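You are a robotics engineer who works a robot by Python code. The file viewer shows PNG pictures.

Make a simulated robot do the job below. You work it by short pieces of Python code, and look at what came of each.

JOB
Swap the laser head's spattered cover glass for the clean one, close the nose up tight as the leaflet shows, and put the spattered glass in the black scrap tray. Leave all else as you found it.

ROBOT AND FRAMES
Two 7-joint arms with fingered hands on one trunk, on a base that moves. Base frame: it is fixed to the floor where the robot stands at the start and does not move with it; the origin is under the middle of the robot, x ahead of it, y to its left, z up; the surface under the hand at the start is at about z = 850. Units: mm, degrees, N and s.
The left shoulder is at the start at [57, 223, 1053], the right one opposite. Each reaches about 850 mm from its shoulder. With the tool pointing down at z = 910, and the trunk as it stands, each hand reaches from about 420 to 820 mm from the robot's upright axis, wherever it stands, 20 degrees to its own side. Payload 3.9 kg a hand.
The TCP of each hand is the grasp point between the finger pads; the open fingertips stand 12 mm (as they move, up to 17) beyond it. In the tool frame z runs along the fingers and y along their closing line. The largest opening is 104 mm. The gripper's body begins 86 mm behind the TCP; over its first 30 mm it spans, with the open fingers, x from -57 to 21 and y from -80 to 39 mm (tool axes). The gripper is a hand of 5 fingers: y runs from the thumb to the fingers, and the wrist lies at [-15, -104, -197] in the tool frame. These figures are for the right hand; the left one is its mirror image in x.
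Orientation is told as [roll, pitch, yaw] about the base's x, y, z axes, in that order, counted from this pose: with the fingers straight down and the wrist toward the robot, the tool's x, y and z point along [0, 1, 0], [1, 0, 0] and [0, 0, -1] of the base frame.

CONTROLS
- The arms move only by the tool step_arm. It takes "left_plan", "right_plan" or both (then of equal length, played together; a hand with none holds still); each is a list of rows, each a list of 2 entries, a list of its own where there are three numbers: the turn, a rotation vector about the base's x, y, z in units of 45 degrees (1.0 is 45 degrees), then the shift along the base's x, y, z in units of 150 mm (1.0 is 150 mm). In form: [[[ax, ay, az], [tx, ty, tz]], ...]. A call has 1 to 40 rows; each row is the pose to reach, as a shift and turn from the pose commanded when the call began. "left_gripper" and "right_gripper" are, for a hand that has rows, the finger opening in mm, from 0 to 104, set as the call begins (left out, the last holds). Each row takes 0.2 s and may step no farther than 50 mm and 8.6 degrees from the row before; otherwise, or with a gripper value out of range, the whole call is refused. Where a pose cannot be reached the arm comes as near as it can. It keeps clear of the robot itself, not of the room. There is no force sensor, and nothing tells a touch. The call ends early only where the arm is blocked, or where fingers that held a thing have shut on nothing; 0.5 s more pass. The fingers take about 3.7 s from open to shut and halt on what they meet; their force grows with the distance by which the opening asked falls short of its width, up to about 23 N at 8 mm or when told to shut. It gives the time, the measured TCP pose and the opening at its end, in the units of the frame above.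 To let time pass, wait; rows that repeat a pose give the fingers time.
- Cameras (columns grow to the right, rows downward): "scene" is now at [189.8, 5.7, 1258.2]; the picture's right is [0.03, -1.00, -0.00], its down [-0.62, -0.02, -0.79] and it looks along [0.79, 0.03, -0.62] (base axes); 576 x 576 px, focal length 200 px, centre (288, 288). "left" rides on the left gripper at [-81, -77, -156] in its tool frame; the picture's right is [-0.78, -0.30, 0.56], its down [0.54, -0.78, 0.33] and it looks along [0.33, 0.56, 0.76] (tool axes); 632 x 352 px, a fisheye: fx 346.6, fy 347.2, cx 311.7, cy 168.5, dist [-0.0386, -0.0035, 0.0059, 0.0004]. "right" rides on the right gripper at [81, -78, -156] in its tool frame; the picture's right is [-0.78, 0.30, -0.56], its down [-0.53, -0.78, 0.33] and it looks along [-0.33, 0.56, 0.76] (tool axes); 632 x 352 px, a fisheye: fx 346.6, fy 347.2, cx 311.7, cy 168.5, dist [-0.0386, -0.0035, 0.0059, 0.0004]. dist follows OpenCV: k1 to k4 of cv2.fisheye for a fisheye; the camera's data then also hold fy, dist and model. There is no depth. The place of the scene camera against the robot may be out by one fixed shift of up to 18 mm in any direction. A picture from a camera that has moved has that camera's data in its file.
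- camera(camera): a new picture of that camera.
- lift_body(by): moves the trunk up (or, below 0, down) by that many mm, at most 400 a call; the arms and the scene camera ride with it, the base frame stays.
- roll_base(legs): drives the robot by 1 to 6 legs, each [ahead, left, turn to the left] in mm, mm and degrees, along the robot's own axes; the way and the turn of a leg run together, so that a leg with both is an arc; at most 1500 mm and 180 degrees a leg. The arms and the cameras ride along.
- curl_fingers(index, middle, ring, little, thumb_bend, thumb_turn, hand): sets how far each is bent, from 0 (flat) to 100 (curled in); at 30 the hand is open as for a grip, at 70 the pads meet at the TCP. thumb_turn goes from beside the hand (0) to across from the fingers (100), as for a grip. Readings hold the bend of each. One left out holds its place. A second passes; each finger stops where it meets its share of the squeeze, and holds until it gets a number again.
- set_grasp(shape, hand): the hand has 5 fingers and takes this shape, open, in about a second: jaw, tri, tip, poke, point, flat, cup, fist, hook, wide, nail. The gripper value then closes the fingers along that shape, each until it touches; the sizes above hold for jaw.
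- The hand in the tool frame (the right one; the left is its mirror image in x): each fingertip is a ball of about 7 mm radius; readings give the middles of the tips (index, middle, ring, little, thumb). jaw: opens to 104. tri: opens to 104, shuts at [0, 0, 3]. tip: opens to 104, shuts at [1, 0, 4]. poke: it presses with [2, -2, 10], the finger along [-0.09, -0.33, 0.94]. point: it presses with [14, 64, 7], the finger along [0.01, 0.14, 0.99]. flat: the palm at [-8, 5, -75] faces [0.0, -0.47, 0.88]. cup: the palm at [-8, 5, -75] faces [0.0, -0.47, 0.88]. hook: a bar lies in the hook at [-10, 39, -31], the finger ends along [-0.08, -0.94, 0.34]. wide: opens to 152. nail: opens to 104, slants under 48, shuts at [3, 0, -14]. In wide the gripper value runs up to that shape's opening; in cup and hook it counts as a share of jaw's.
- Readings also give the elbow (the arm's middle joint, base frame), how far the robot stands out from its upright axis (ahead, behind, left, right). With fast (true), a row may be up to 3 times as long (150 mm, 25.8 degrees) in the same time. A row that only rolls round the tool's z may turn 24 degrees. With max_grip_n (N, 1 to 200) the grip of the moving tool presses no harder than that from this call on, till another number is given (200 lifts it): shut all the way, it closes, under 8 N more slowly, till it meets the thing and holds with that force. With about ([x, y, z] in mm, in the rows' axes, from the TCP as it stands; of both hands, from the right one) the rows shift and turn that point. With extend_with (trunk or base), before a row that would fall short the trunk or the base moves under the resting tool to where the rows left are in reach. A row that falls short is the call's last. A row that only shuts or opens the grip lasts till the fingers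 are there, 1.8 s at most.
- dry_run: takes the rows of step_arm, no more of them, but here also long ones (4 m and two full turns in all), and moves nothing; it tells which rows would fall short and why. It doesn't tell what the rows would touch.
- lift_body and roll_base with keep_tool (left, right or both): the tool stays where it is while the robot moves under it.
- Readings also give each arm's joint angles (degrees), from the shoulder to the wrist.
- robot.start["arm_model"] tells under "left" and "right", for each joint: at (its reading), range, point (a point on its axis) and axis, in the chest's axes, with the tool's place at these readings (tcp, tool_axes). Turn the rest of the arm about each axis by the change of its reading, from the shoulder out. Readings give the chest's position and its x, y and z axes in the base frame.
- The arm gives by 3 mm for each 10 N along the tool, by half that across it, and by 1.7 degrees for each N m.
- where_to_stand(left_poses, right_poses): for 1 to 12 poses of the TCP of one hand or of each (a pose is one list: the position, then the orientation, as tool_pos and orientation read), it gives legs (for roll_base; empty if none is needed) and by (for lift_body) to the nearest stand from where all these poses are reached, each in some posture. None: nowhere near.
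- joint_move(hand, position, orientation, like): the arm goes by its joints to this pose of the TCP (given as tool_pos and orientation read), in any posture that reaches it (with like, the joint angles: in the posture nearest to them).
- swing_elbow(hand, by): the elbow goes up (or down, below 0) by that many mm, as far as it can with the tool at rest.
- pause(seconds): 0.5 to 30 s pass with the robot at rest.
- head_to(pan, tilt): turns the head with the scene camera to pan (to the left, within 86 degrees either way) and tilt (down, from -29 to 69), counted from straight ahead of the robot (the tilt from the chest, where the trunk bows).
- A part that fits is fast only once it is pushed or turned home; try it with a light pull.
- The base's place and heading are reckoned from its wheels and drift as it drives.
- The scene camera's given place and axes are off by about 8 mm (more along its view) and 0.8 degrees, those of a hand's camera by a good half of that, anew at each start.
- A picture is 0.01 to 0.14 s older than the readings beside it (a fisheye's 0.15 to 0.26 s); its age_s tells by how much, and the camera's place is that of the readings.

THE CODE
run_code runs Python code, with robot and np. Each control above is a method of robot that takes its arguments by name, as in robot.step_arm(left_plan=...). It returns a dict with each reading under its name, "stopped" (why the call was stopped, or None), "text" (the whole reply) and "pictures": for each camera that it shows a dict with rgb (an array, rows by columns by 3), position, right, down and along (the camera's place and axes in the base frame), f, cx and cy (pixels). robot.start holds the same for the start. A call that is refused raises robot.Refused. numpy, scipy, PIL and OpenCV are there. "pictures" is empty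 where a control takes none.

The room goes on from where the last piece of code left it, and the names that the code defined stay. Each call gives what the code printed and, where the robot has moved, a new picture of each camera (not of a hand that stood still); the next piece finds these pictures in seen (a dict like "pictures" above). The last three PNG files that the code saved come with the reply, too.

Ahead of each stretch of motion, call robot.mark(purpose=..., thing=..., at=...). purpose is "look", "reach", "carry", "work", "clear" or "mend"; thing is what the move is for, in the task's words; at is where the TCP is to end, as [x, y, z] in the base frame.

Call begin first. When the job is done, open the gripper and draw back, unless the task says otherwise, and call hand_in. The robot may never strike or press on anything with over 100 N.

Request:
begin()

```text
The code runs in /workdir/runs/start0.
t: 0.0
left_tool_pos: [434.5, 356.1, 1172.7]
left_orientation: [-0.1, -0.1, 0.1]
left_finger_gap: 103.5
left_shape: jaw
left_bend: [30.0, 30.0, 30.0, 30.0, 30.0, 97.0]
left_fingertips: [[-5.7, 58.5, 4.0], [10.7, 59.4, 3.8], [28.2, 59.9, 0.3], [42.8, 57.7, -19.0], [0.7, -58.9, 1.9]]
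left_joint angles: [4.8, 122.4, 40.6, 98.1, 112.7, -81.4, 28.0]
left_elbow: [84.3, 493.7, 1241.5]
right_tool_pos: [437.9, -21.7, 1111.3]
right_orientation: [-0.1, 0.0, 0.0]
right_finger_gap: 103.6
right_shape: jaw
right_bend: [30.0, 30.0, 30.0, 30.0, 30.0, 97.0]
right_fingertips: [[5.5, 57.6, 2.6], [-10.5, 58.4, 4.5], [-28.7, 59.0, 0.0], [-42.4, 56.6, -18.3], [-0.5, -59.6, 1.9]]
right_joint angles: [146.9, 23.2, -95.1, 104.5, -80.9, 86.7, -99.3]
right_elbow: [266.2, -336.2, 1278.8]
trunk travel left (down, up): [-177.0, 215.0]
robot x, y, heading: [-1.5, -1.4, 0.2]
stands out: [512.0, 424.0, 572.0, 392.0]
chest position: [19.5, 1.3, 1059.1]
chest axes: [[0.9863, -0.0002, -0.1651], [0.0, 1.0, -0.0014], [0.1651, 0.0014, 0.9863]]
head pan, tilt: [1.9, 28.6]
at 0 s; pictures: scene, right, left
```

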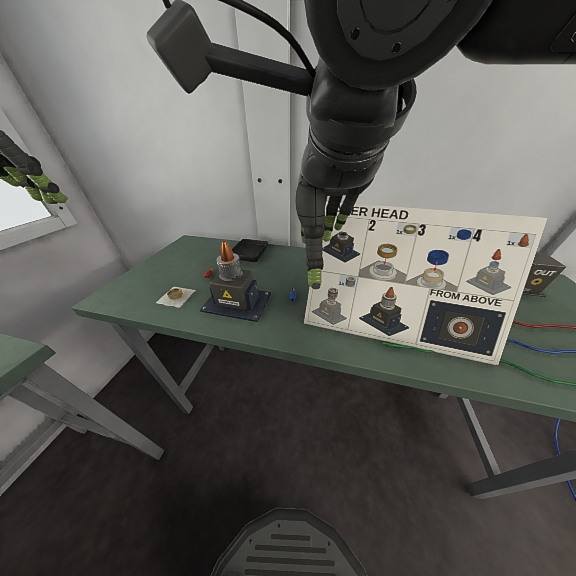

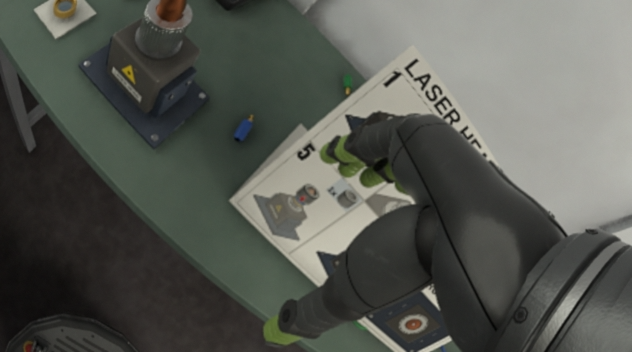

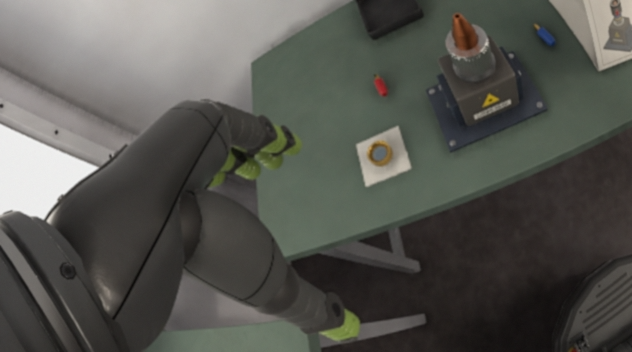

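```python
from PIL import Image
import cv2, json
print(robot.start.keys())
for k,p in robot.start['pictures'].items():
    print(k,{a:(b if a!='rgb' else b.shape) for a,b in p.items()})
def crop(p,box,s,name):
    im=Image.fromarray(p['rgb'] if isinstance(p,dict) else p).crop(box)
    im=im.resize((int(im.width*s),int(im.height*s)),Image.LANCZOS); im.save(name)
P=robot.start['pictures']
crop(P['scene'],(295,195,555,375),5,'a.png')
crop(P['scene'],(145,220,315,335),7,'b.png')
crop(P['left'],(340,0,632,200),4,'c.png')
print(robot.start['arm_model'])
```

```text
dict_keys(['stopped', 'text', 't', 'left_tool_pos', 'left_orientation', 'left_finger_gap', 'left_shape', 'left_bend', 'left_fingertips', 'left_joint angles', 'left_elbow', 'right_tool_pos', 'right_orientation', 'right_finger_gap', 'right_shape', 'right_bend', 'right_fingertips', 'right_joint angles', 'right_elbow', 'trunk travel left (down, up)', 'robot x, y, heading', 'stands out', 'chest position', 'chest axes', 'head pan, tilt', 'pictures', 'arm_model'])
scene {'position': array([ 189.8,    5.7, 1258.2]), 'right': array([ 0.0334, -0.9994, -0.0042]), 'down': array([-0.6168, -0.0173, -0.7869]), 'along': array([ 0.7864,  0.0289, -0.6171]), 'f': 200.3, 'cx': 288.0, 'cy': 288.0, 'age_s': 0.046, 'rgb': (576, 576, 3)}
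right {'position': array([ 359.6,   59.9, 1267.2]), 'right': array([ 0.2942, -0.776 ,  0.5579]), 'down': array([-0.7783, -0.5333, -0.3313]), 'along': array([ 0.5547, -0.3367, -0.7608]), 'f': 346.6, 'cx': 311.7, 'cy': 168.5, 'fy': 347.2, 'dist': array([-0.0386, -0.0035,  0.0059,  0.0004]), 'model': 'fisheye', 'age_s': 0.228, 'rgb': (352, 632, 3)}
left {'position': array([ 356.9,  274.8, 1328.4]), 'right': array([-0.2959, -0.7766, -0.5561]), 'down': array([-0.7776,  0.534 , -0.332 ]), 'along': array([ 0.5548,  0.3342, -0.7619]), 'f': 346.6, 'cx': 311.7, 'cy': 168.5, 'fy': 347.2, 'dist': array([-0.0386, -0.0035,  0.0059,  0.0004]), 'model': 'fisheye', 'age_s': 0.196, 'rgb': (352, 632, 3)}
{'left': {'at': [4.79, 122.36, 40.58, 98.09, 112.73, -81.39, 28.03], 'range': [[-66.0, 170.0], [-23.0, 147.0], [-147.0, 147.0], [2.0, 144.0], [-164.0, 164.0], [-115.0, 115.0], [-172.0, 172.0]], 'point': [[38.9, 152.1, 0.7], [38.9, 221.6, 0.8], [34.4, 304.6, 53.3], [38.2, 491.1, 188.1], [108.0, 461.9, 251.7], [254.0, 366.5, 360.6], [293.9, 366.6, 322.8]], 'axis': [[0.0002, -1.0, -0.0014], [0.9964, 0.0001, 0.0844], [0.0454, -0.844, -0.5345], [0.7022, 0.4075, -0.5838], [-0.7098, 0.4642, -0.5298], [-0.3221, -0.8828, -0.3419], [-0.7257, -0.0017, 0.688]], 'slides': [False, False, False, False, False, False, False], 'tcp': [389.6, 351.8, 183.4], 'tool_axes': [[-0.0014, 1.0, 0.001], [0.9862, 0.0012, 0.1655], [0.1655, 0.0012, -0.9862]]}, 'right': {'at': [146.93, 23.16, -95.13, 104.49, -80.91, 86.66, -99.35], 'range': [[-66.0, 170.0], [-23.0, 147.0], [-147.0, 147.0], [2.0, 144.0], [-164.0, 164.0], [-115.0, 115.0], [-172.0, 172.0]], 'point': [[39.0, -155.0, 0.3], [39.0, -224.5, 0.2], [88.2, -263.2, 75.9], [208.9, -335.3, 258.2], [234.9, -243.1, 282.2], [266.5, -40.5, 298.5], [306.4, -40.5, 260.6]], 'axis':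 [[0.0002, -1.0, -0.0014], [0.8385, 0.0009, -0.5449], [0.5011, -0.3942, 0.7704], [-0.816, 0.0813, 0.5724], [0.1537, 0.9849, 0.0793], [-0.6792, 0.1636, -0.7155], [0.7254, 0.0013, -0.6883]], 'slides': [False, False, False, False, False, False, False], 'tcp': [402.1, -25.2, 121.2], 'tool_axes': [[-0.0001, 1.0, 0.0018], [0.9863, -0.0002, 0.1651], [0.1651, 0.0018, -0.9863]]}}
at 0 s; pictures: a.png, b.png, c.png
```

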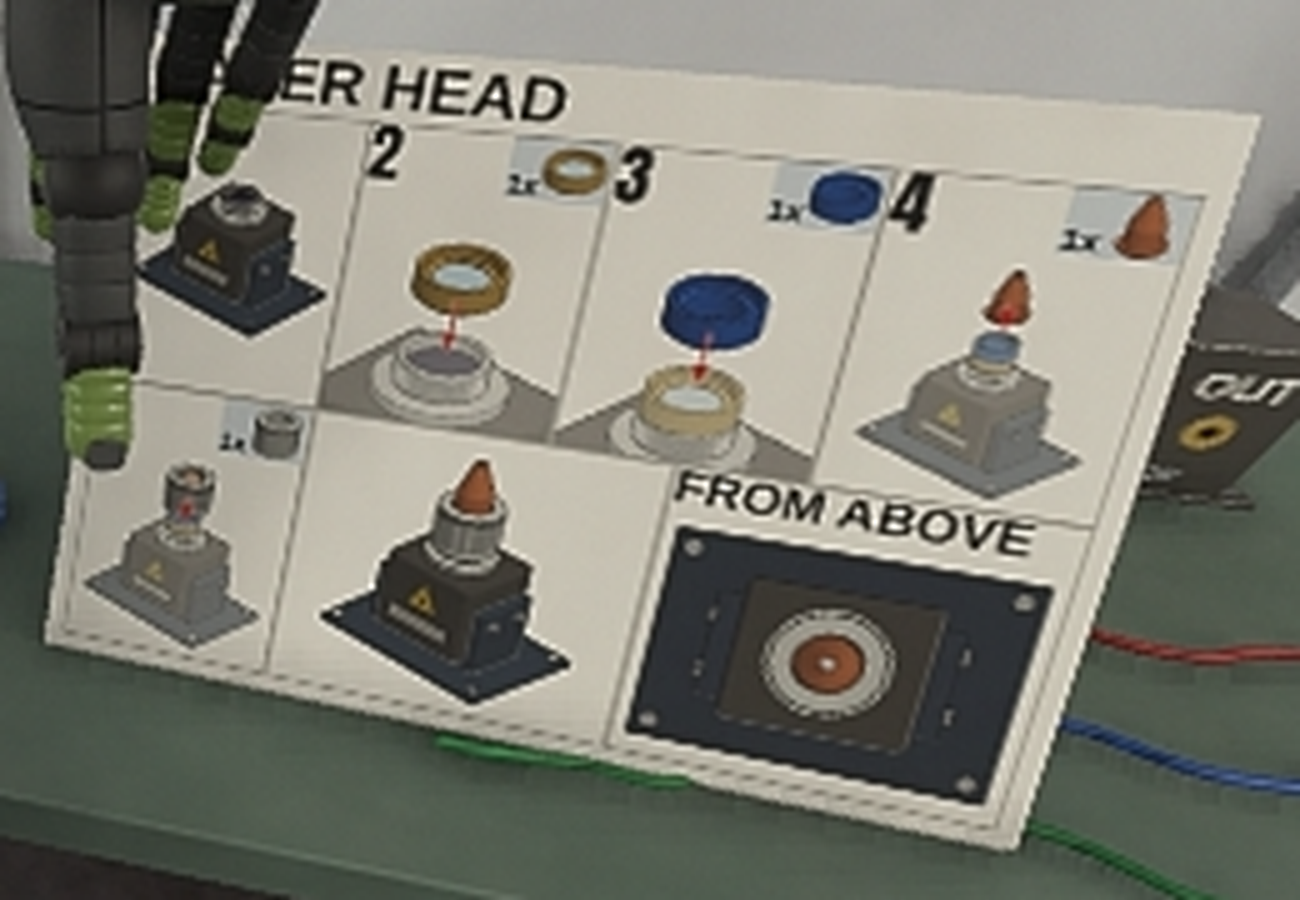

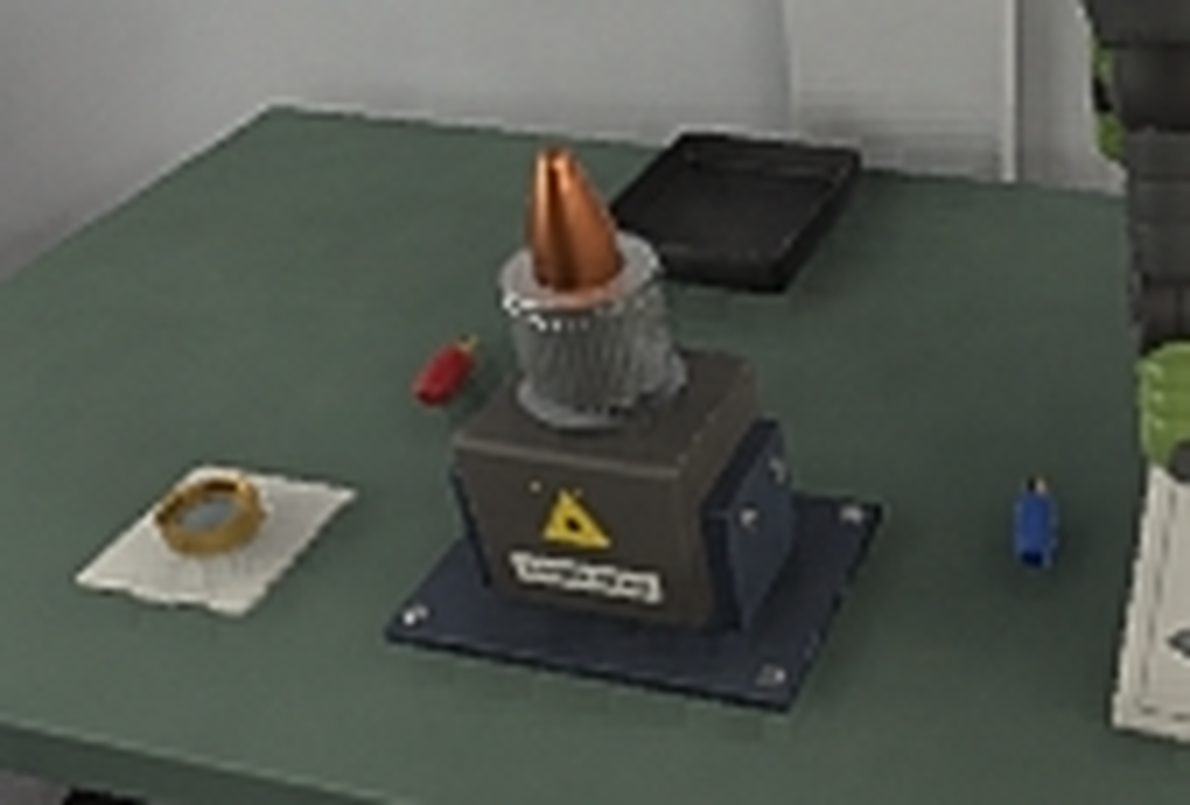

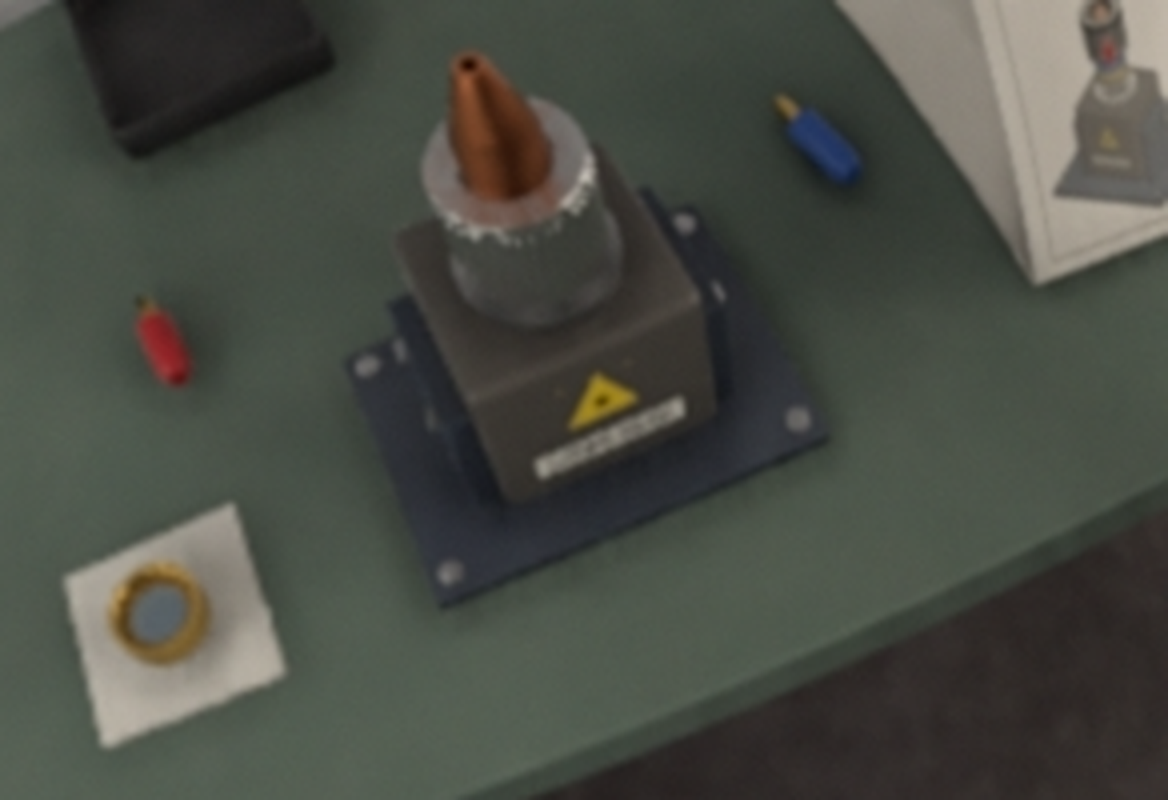

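```python
from scipy.spatial.transform import Rotation as Rot
from scipy.optimize import least_squares
def axes(p): return np.array([p['right'],p['down'],p['along']],float)
def ray(p,u,v):
    x=(u-p['cx'])/p['f']; y=(v-p['cy'])/p.get('fy',p['f'])
    if p.get('model')=='fisheye':
        td=np.hypot(x,y); k=p['dist']; t=td
        for _ in range(20):
            f=t*(1+k[0]*t**2+k[1]*t**4+k[2]*t**6+k[3]*t**8)-td
            df=1+3*k[0]*t**2+5*k[1]*t**4+7*k[2]*t**6+9*k[3]*t**8
            t-=f/df
        d=np.array([np.sin(t)*x/max(td,1e-9),np.sin(t)*y/max(td,1e-9),np.cos(t)])
    else:
        d=np.array([x,y,1.]); d/=np.linalg.norm(d)
    d=axes(p).T@d
    return np.array(p['position'],float), d/np.linalg.norm(d)
def proj(p,X):
    X=np.atleast_2d(np.array(X,float)); c=(X-p['position'])@axes(p).T
    if p.get('model')=='fisheye':
        r=np.hypot(c[:,0],c[:,1]); t=np.arctan2(r,c[:,2]); k=p['dist']
        td=t*(1+k[0]*t**2+k[1]*t**4+k[2]*t**6+k[3]*t**8)
        s=td/np.maximum(r,1e-9)
        o=np.c_[p['cx']+p['f']*c[:,0]*s,p['cy']+p['fy']*c[:,1]*s]
    else:
        o=np.c_[p['cx']+p['f']*c[:,0]/c[:,2],p['cy']+p['f']*c[:,1]/c[:,2]]
    return o
def onz(p,u,v,z):
    o,d=ray(p,u,v); return o+d*(z-o[2])/d[2]
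def tri(obs):
    A=np.zeros((3,3));b=np.zeros(3)
    for p,u,v in obs:
        o,d=ray(p,u,v); M=np.eye(3)-np.outer(d,d); A+=M; b+=M@o
    X=np.linalg.solve(A,b)
    return X,[np.round(proj(p,X)[0]-[u,v],1) for p,u,v in obs]
def snap(cam,n=6):
    ps=[robot.camera(camera=cam)['pictures'][cam] for _ in range(n)]
    p=dict(ps[-1]); p['rgb']=np.mean([q['rgb'].astype(float) for q in ps],0).round().astype(np.uint8)
    return p
np.set_printoptions(precision=2,suppress=True,linewidth=150)
S0=snap('scene');L0=snap('left');R0=snap('right')
def zoom(p,box,s,name,pts=None,grid=True,gain=1.0,lines=None):
    rgb=p['rgb'] if isinstance(p,dict) else p
    x0,y0,x1,y1=box
    # pixel centre u maps to (u-x0+0.5)*s
    im=np.array(Image.fromarray(rgb).crop(box).resize((int((x1-x0)*s),int((y1-y0)*s)),Image.BICUBIC))
    if gain!=1: im=np.clip(255*(im/255.)**(1/gain),0,255).astype(np.uint8)
    im=np.ascontiguousarray(im)
    if grid:
        st=10 if s>=4 else (20 if s>2.5 else 50)
        for u in range((x0//st+1)*st,x1,st):
            X=int((u-x0+.5)*s); cv2.line(im,(X,0),(X,8),(255,255,0),1); cv2.putText(im,str(u),(X-12,20),0,0.38,(255,255,0),1)
        for v in range((y0//st+1)*st,y1,st):
            Y=int((v-y0+.5)*s); cv2.line(im,(0,Y),(8,Y),(255,255,0),1); cv2.putText(im,str(v),(10,Y+4),0,0.38,(255,255,0),1)
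    cols=[(255,0,0),(0,255,0),(0,255,255),(255,0,255),(255,255,0),(255,128,0),(255,255,255)]
    if pts is not None:
        for i,q in enumerate(pts):
            for u,v in np.atleast_2d(q):
                cv2.circle(im,(int((u-x0+.5)*s),int((v-y0+.5)*s)),1,cols[i%7],-1)
    Image.fromarray(im).save(name)
zoom(S0,(150,225,310,335),8,'a.png',gain=1.3)
zoom(L0,(340,0,580,200),5,'b.png',gain=1.3)
zoom(R0,(20,0,280,170),5,'c.png',gain=1.3)
r=robot.camera(camera='scene'); print(r['text'])
```

```text
taken
at 0 s; pictures: a.png, b.png, c.png
```

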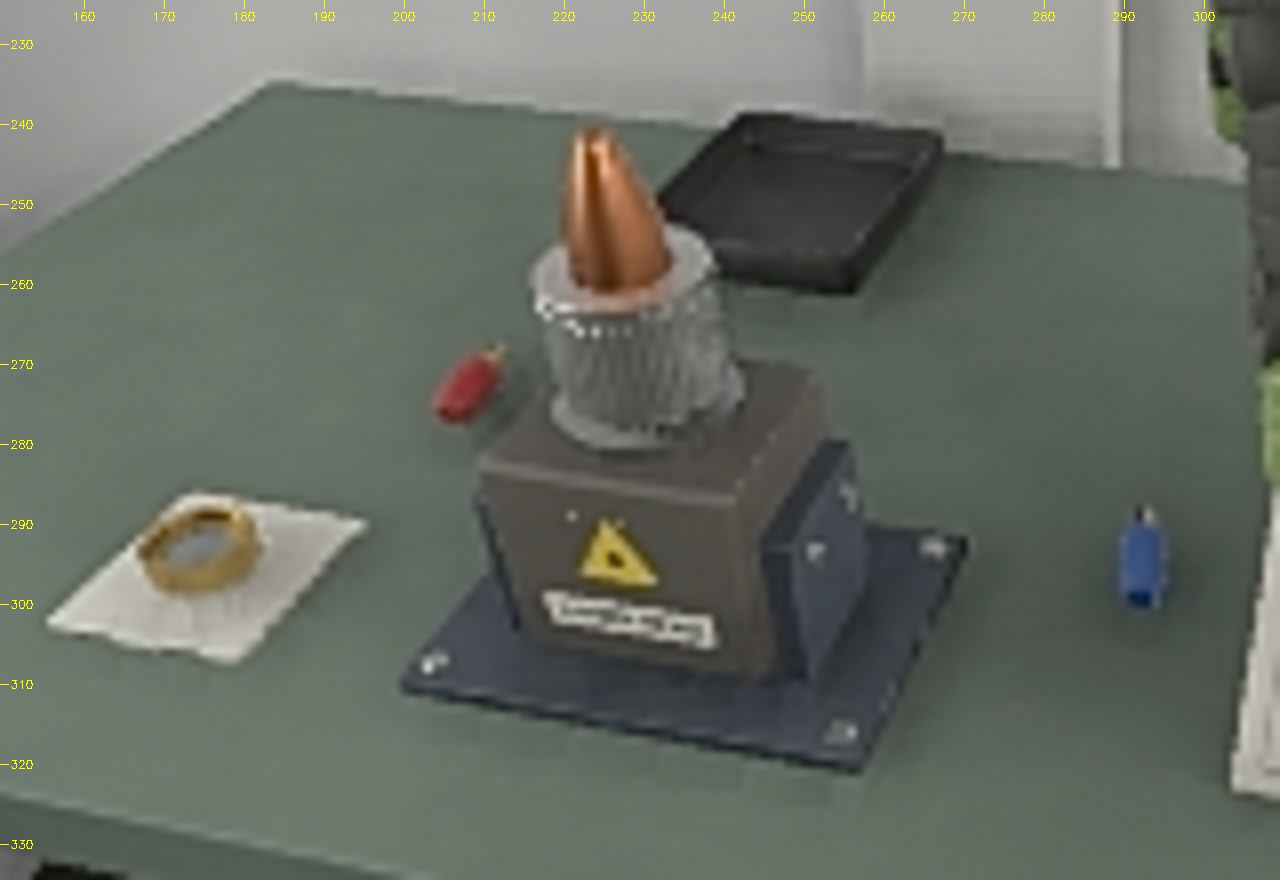

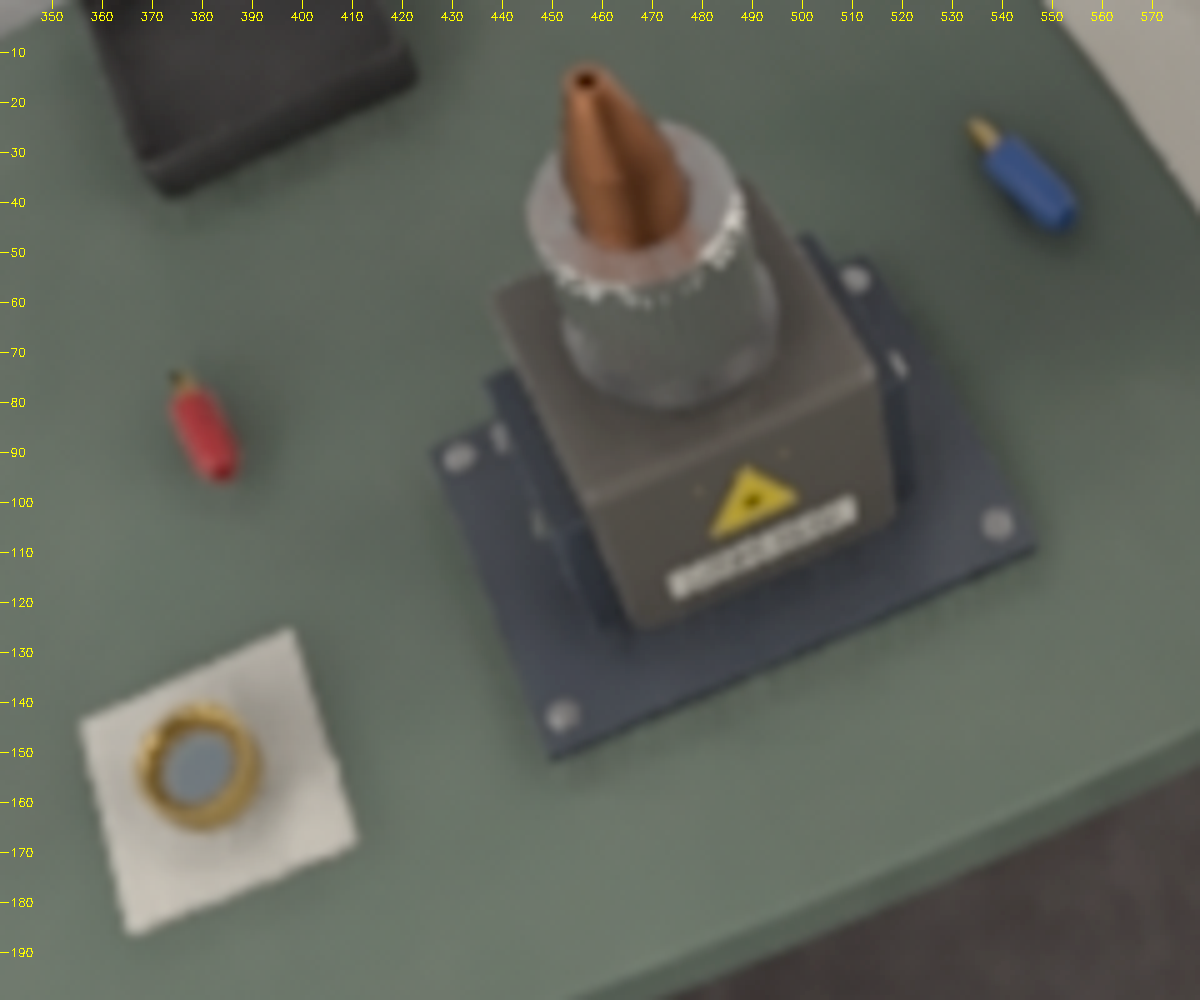

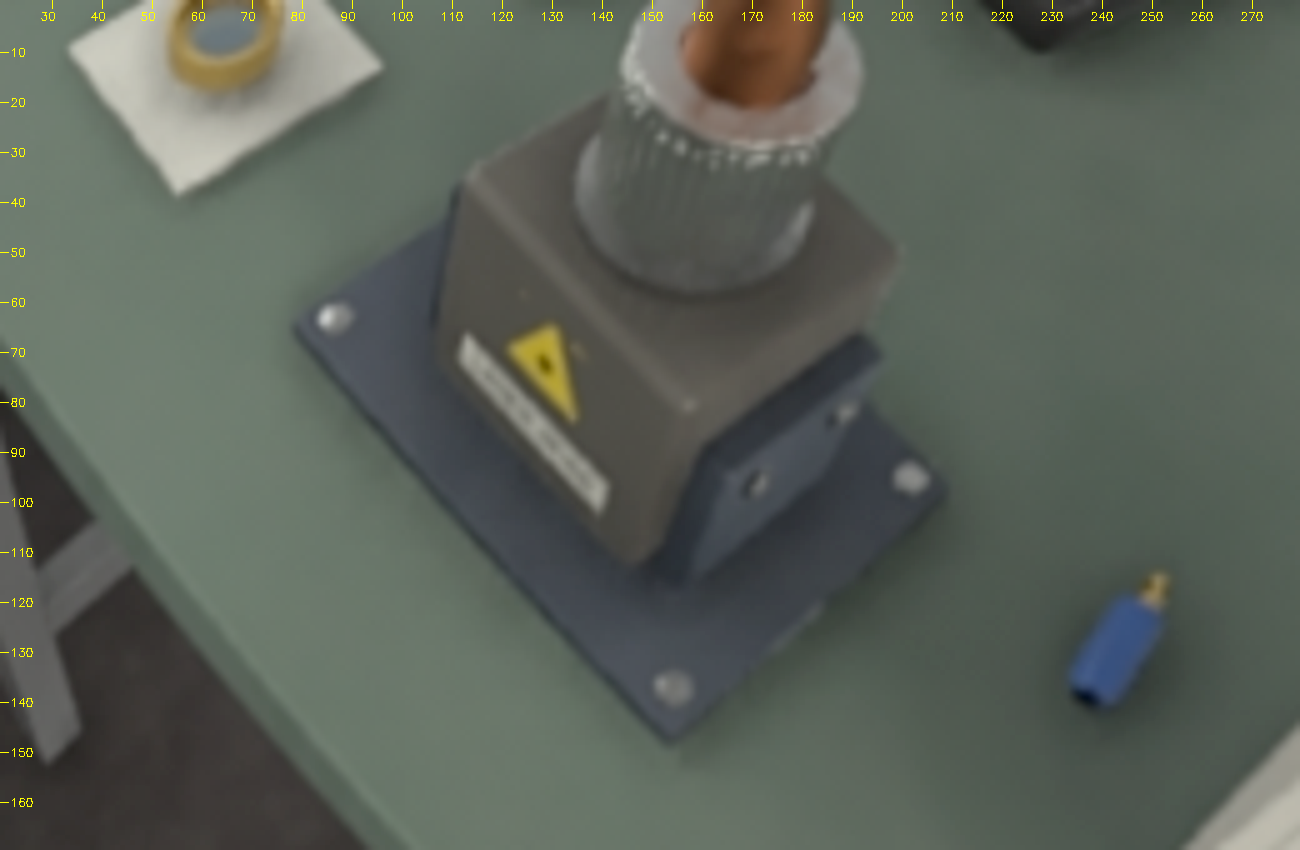

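```python
F={'FL':dict(S=(203.6,307.25),L=(452.1,142.5),R=(86.5,63.1)),
'FR':dict(S=(254.75,316.1),L=(538.9,104.1),R=(154.1,137.1)),
'BR':dict(S=(266.25,292.75),L=(510.5,55.3),R=(201.5,95.1)),
'dot':dict(S=(226.1,294.25),L=(489.9,99.5),R=(128.5,72.1)),
'tip':dict(S=(223.75,241.2),L=(456.7,15.5)),
'tFL':dict(S=(155.4,302.4),L=(365.5,186.7),R=(33.1,9.3)),
'tFR':dict(S=(179.25,307.25),L=(411.1,167.9),R=(55.1,38.7)),
'tBR':dict(S=(195.5,289.75),L=(397.7,124.9),R=(96.1,12.7)),
'tBL':dict(S=(172.6,286),L=(355.5,143.9)),
'glass':dict(S=(174.3,292.6),L=(379.2,152.8),R=(64.3,5.8)),
'cFR':dict(S=(241.5,286.6),L=(513.2,73.8),R=(157.2,80.5)),
'cFL':dict(S=(209.5,282.4),L=(457.7,98.7),R=(113.7,35.3)),
'bluetip':dict(S=(292.6,288),L=(534.8,24.7),R=(251,115.3)),
}
PP=dict(S=S0,L=L0,R=R0)
for k,o in F.items():
    X,e=tri([(PP[c],*uv) for c,uv in o.items()])
    s=f'{k} all {X} {e}'
    if 'R' in o:
        X,e=tri([(PP[c],*uv) for c,uv in o.items() if c!='S']); s+=f'  LR {X} {e}'
    print(s)
zoom(S0,(300,200,440,340),9,'a.png',grid=False)
zoom(S0,(410,205,550,370),8,'b.png',grid=False)
zoom(R0,(220,40,480,352),4,'c.png',grid=False)
```

```text
FL all [586.68 251.19 868.84] [array([1.9, 1.3]), array([ 1.5, -0.7]), array([-2.8, -4.9])]  LR [597.34 252.82 845.89] [array([0.3, 0.7]), array([ 0.5, -0.7])]
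FR all [556.59 105.46 868.98] [array([0.9, 1.4]), array([ 1.9, -0.8]), array([-1.9, -5.2])]  LR [564.57 101.63 847.69] [array([0.6, 1.1]), array([ 0.9, -1.2])]
BR all [650.89  85.79 871.28] [array([0.8, 1.4]), array([ 2. , -0.7]), array([-1.4, -5.3])]  LR [664.47  80.64 847.82] [array([0.6, 1.2]), array([ 1. , -1.2])]
dot all [580.27 176.02 922.54] [array([1.8, 1.6]), array([ 2., -1.]), array([-3.1, -6.2])]  LR [591.26 174.36 900.56] [array([0.4, 0.9]), array([ 0.7, -0.9])]
tip all [ 616.42  171.6  1055.4 ] [array([-0.6,  1. ]), array([-0.2, -2.4])]
tFL all [608.19 401.91 863.1 ] [array([2.2, 1.4]), array([ 1. , -0.9]), array([-2.6, -4. ])]  LR [620.29 410.68 839.16] [array([0.1, 0.2]), array([ 0.1, -0.2])]
tFR all [592.23 324.92 861.85] [array([2. , 1.2]), array([ 1.3, -0.3]), array([-2.3, -4.5])]  LR [602.46 329.4  840.27] [array([0.4, 0.8]), array([ 0.6, -0.7])]
tBR all [669.03 308.54 864.07] [array([1.7, 1.2]), array([ 1.3, -0.5]), array([-2.2, -4.3])]  LR [683.05 312.6  841.81] [array([0.3, 0.7]), array([ 0.5, -0.6])]
tBL all [675.37 384.88 877.7 ] [array([ 0.1, -0.1]), array([-0. ,  0.3])]
glass all [637.28 354.68 876.72] [array([2.3, 1.5]), array([ 1.3, -0.8]), array([-2.8, -4.8])]  LR [652.28 361.86 850.96] [array([0.3, 0.5]), array([ 0.4, -0.5])]
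cFR all [576.4  133.28 949.96] [array([0.9, 2.2]), array([ 2.3, -1.7]), array([-1.9, -6.6])]  LR [586.04 130.71 929.93] [array([0.6, 1.1]), array([ 0.9, -1.1])]
cFL all [592.26 215.89 950.32] [array([2.2, 1.8]), array([ 2.1, -1. ]), array([-3.2, -6.7])]  LR [604.5  216.03 928.65] [array([0.5, 1. ]), array([ 0.8, -1. ])]
bluetip all [670.06   8.54 874.62] [array([0.2, 1.8]), array([ 2.1, -0.9]), array([-0.3, -5.3])]  LR [684.89   0.16 849.89] [array([0.7, 1.4]), array([ 1.2, -1.3])]
at 0 s; pictures: a.png, b.png, c.png
```

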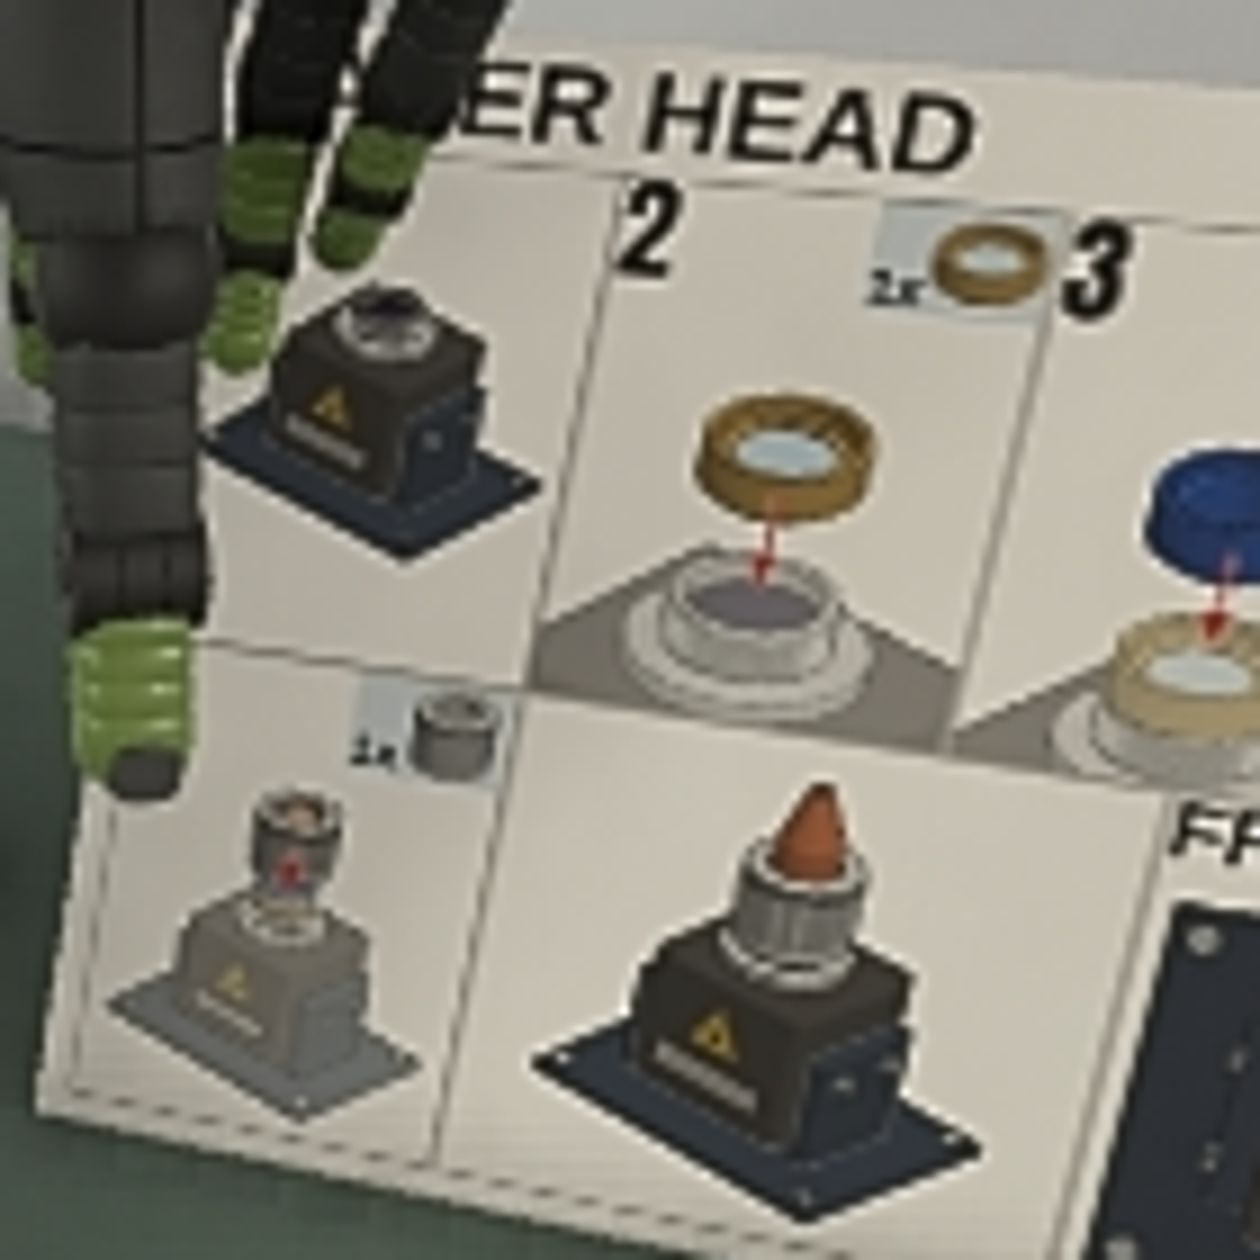

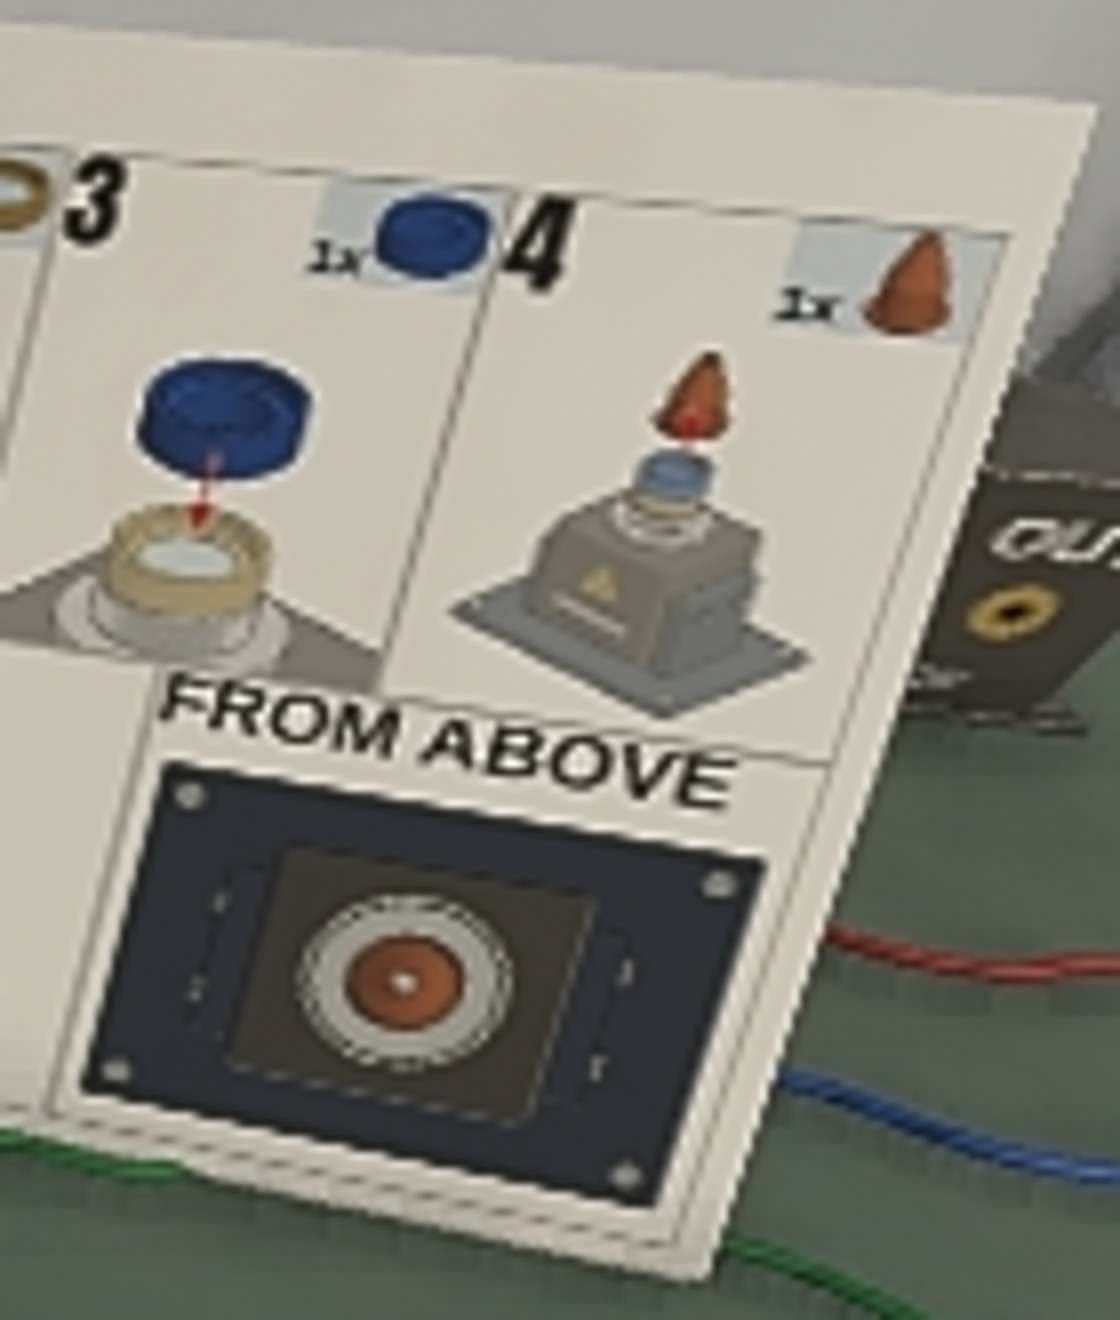

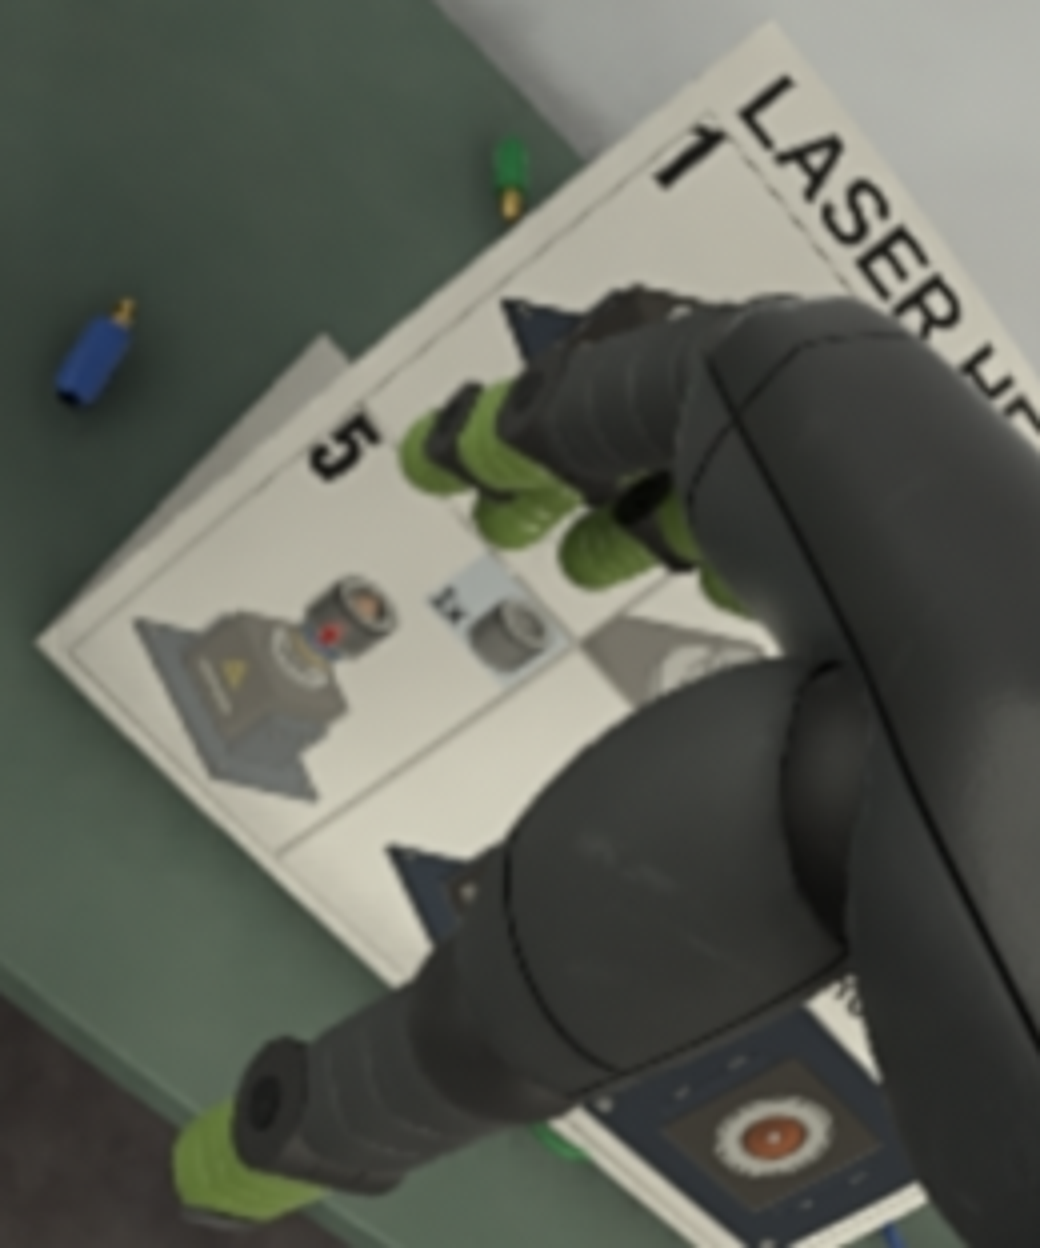

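```python
R00=np.array([[0,1,0],[1,0,0],[0,0,-1.]]).T  # columns tool axes
def Rtool(ori): return Rot.from_euler('xyz',ori,degrees=True).as_matrix()@R00
def pose(r,h): return np.array(r[h+'_tool_pos'],float),Rtool(r[h+'_orientation'])
def tipsW(r,h):
    t,R=pose(r,h); return t+np.array(r[h+'_fingertips'])@R.T
def ball(p,X,rad=7,n=40):
    d=X-p['position']; d/=np.linalg.norm(d); a=np.cross(d,[0.3,0.2,1]); a/=np.linalg.norm(a); b=np.cross(d,a)
    th=np.linspace(0,2*np.pi,n); return proj(p,X+rad*(np.outer(np.cos(th),a)+np.outer(np.sin(th),b)))
st=robot.start
for h,p in (('left',L0),('right',R0)):
    t,R=pose(st,h); print(h,R.T@(p['position']-t)); print(np.round(axes(p)@R,4).tolist())
zoom(L0,(180,90,400,352),4,'a.png',pts=[ball(L0,X) for X in tipsW(st,'left')],gain=1.3)
zoom(R0,(230,100,450,352),4,'b.png',pts=[ball(R0,X) for X in tipsW(st,'right')],gain=1.3)
zoom(S0,(0,140,380,310),4,'c.png',pts=[ball(S0,X,n=16) for X in np.r_[tipsW(st,'right'),tipsW(st,'left')]],gain=1.3)
def row(dp,rv): return [list(map(float,np.array(rv)/45.)),list(map(float,np.array(dp)/150.))]
t0=np.array(st['left_tool_pos'])
H=np.array([628,168,980.])
for seq in ([-60,-90,-105,-120,-135,-150,-165,-180],[0,30,45,60,75,90,105,120]):
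    r=robot.dry_run(left_plan=[row(H-t0,[0,0,y]) for y in seq]); print(r['text'])
```

```text
left [ -81.44  -77.47 -155.69]
[[-0.7751, -0.2982, 0.5569], [0.5359, -0.7772, 0.3297], [0.3346, 0.5541, 0.7623]]
right [  81.33  -78.3  -156.04]
[[-0.777, 0.2942, -0.5565], [-0.5327, -0.7783, 0.3322], [-0.3354, 0.5547, 0.7614]]
left hand would fall short: row 2, 3, 4, 5, 6, 7, 8 (row 2: joint 1, 2 at its end (1 is at the shoulder); short by 1.0 mm and 18.0 degrees; no clear posture reaches the last pose from here; it does with the base 200.0 mm ahead and 0.0 to the left; it does with the tool turned by [0.0, -30.0, 0.0] degrees about the base axes; with extend_with the robot looks for a place from which the rows are in reach)
left fingertips at the last pose, as now bent (base frame): [[569.0, 172.0, 979.0], [568.0, 155.0, 978.0], [567.0, 138.0, 982.0], [570.0, 123.0, 1001.0], [686.0, 166.0, 980.0]]
left hand would fall short: row 2, 3, 4, 5, 6, 7, 8 (row 2: joint 1, 2 at its end (1 is at the shoulder); short by 2.0 mm and 16.0 degrees; no clear posture reaches the last pose from here; it does with the base 100.0 mm ahead and 0.0 to the left; it does with the tool turned by [-26.0, -15.0, 0.0] degrees about the base axes; with extend_with the robot looks for a place from which the rows are in reach)
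left fingertips at the last pose, as now bent (base frame): [[603.0, 219.0, 979.0], [588.0, 211.0, 978.0], [572.0, 204.0, 982.0], [561.0, 194.0, 1001.0], [656.0, 115.0, 980.0]]
at 0 s; pictures: scene, a.png, b.png, c.png
```

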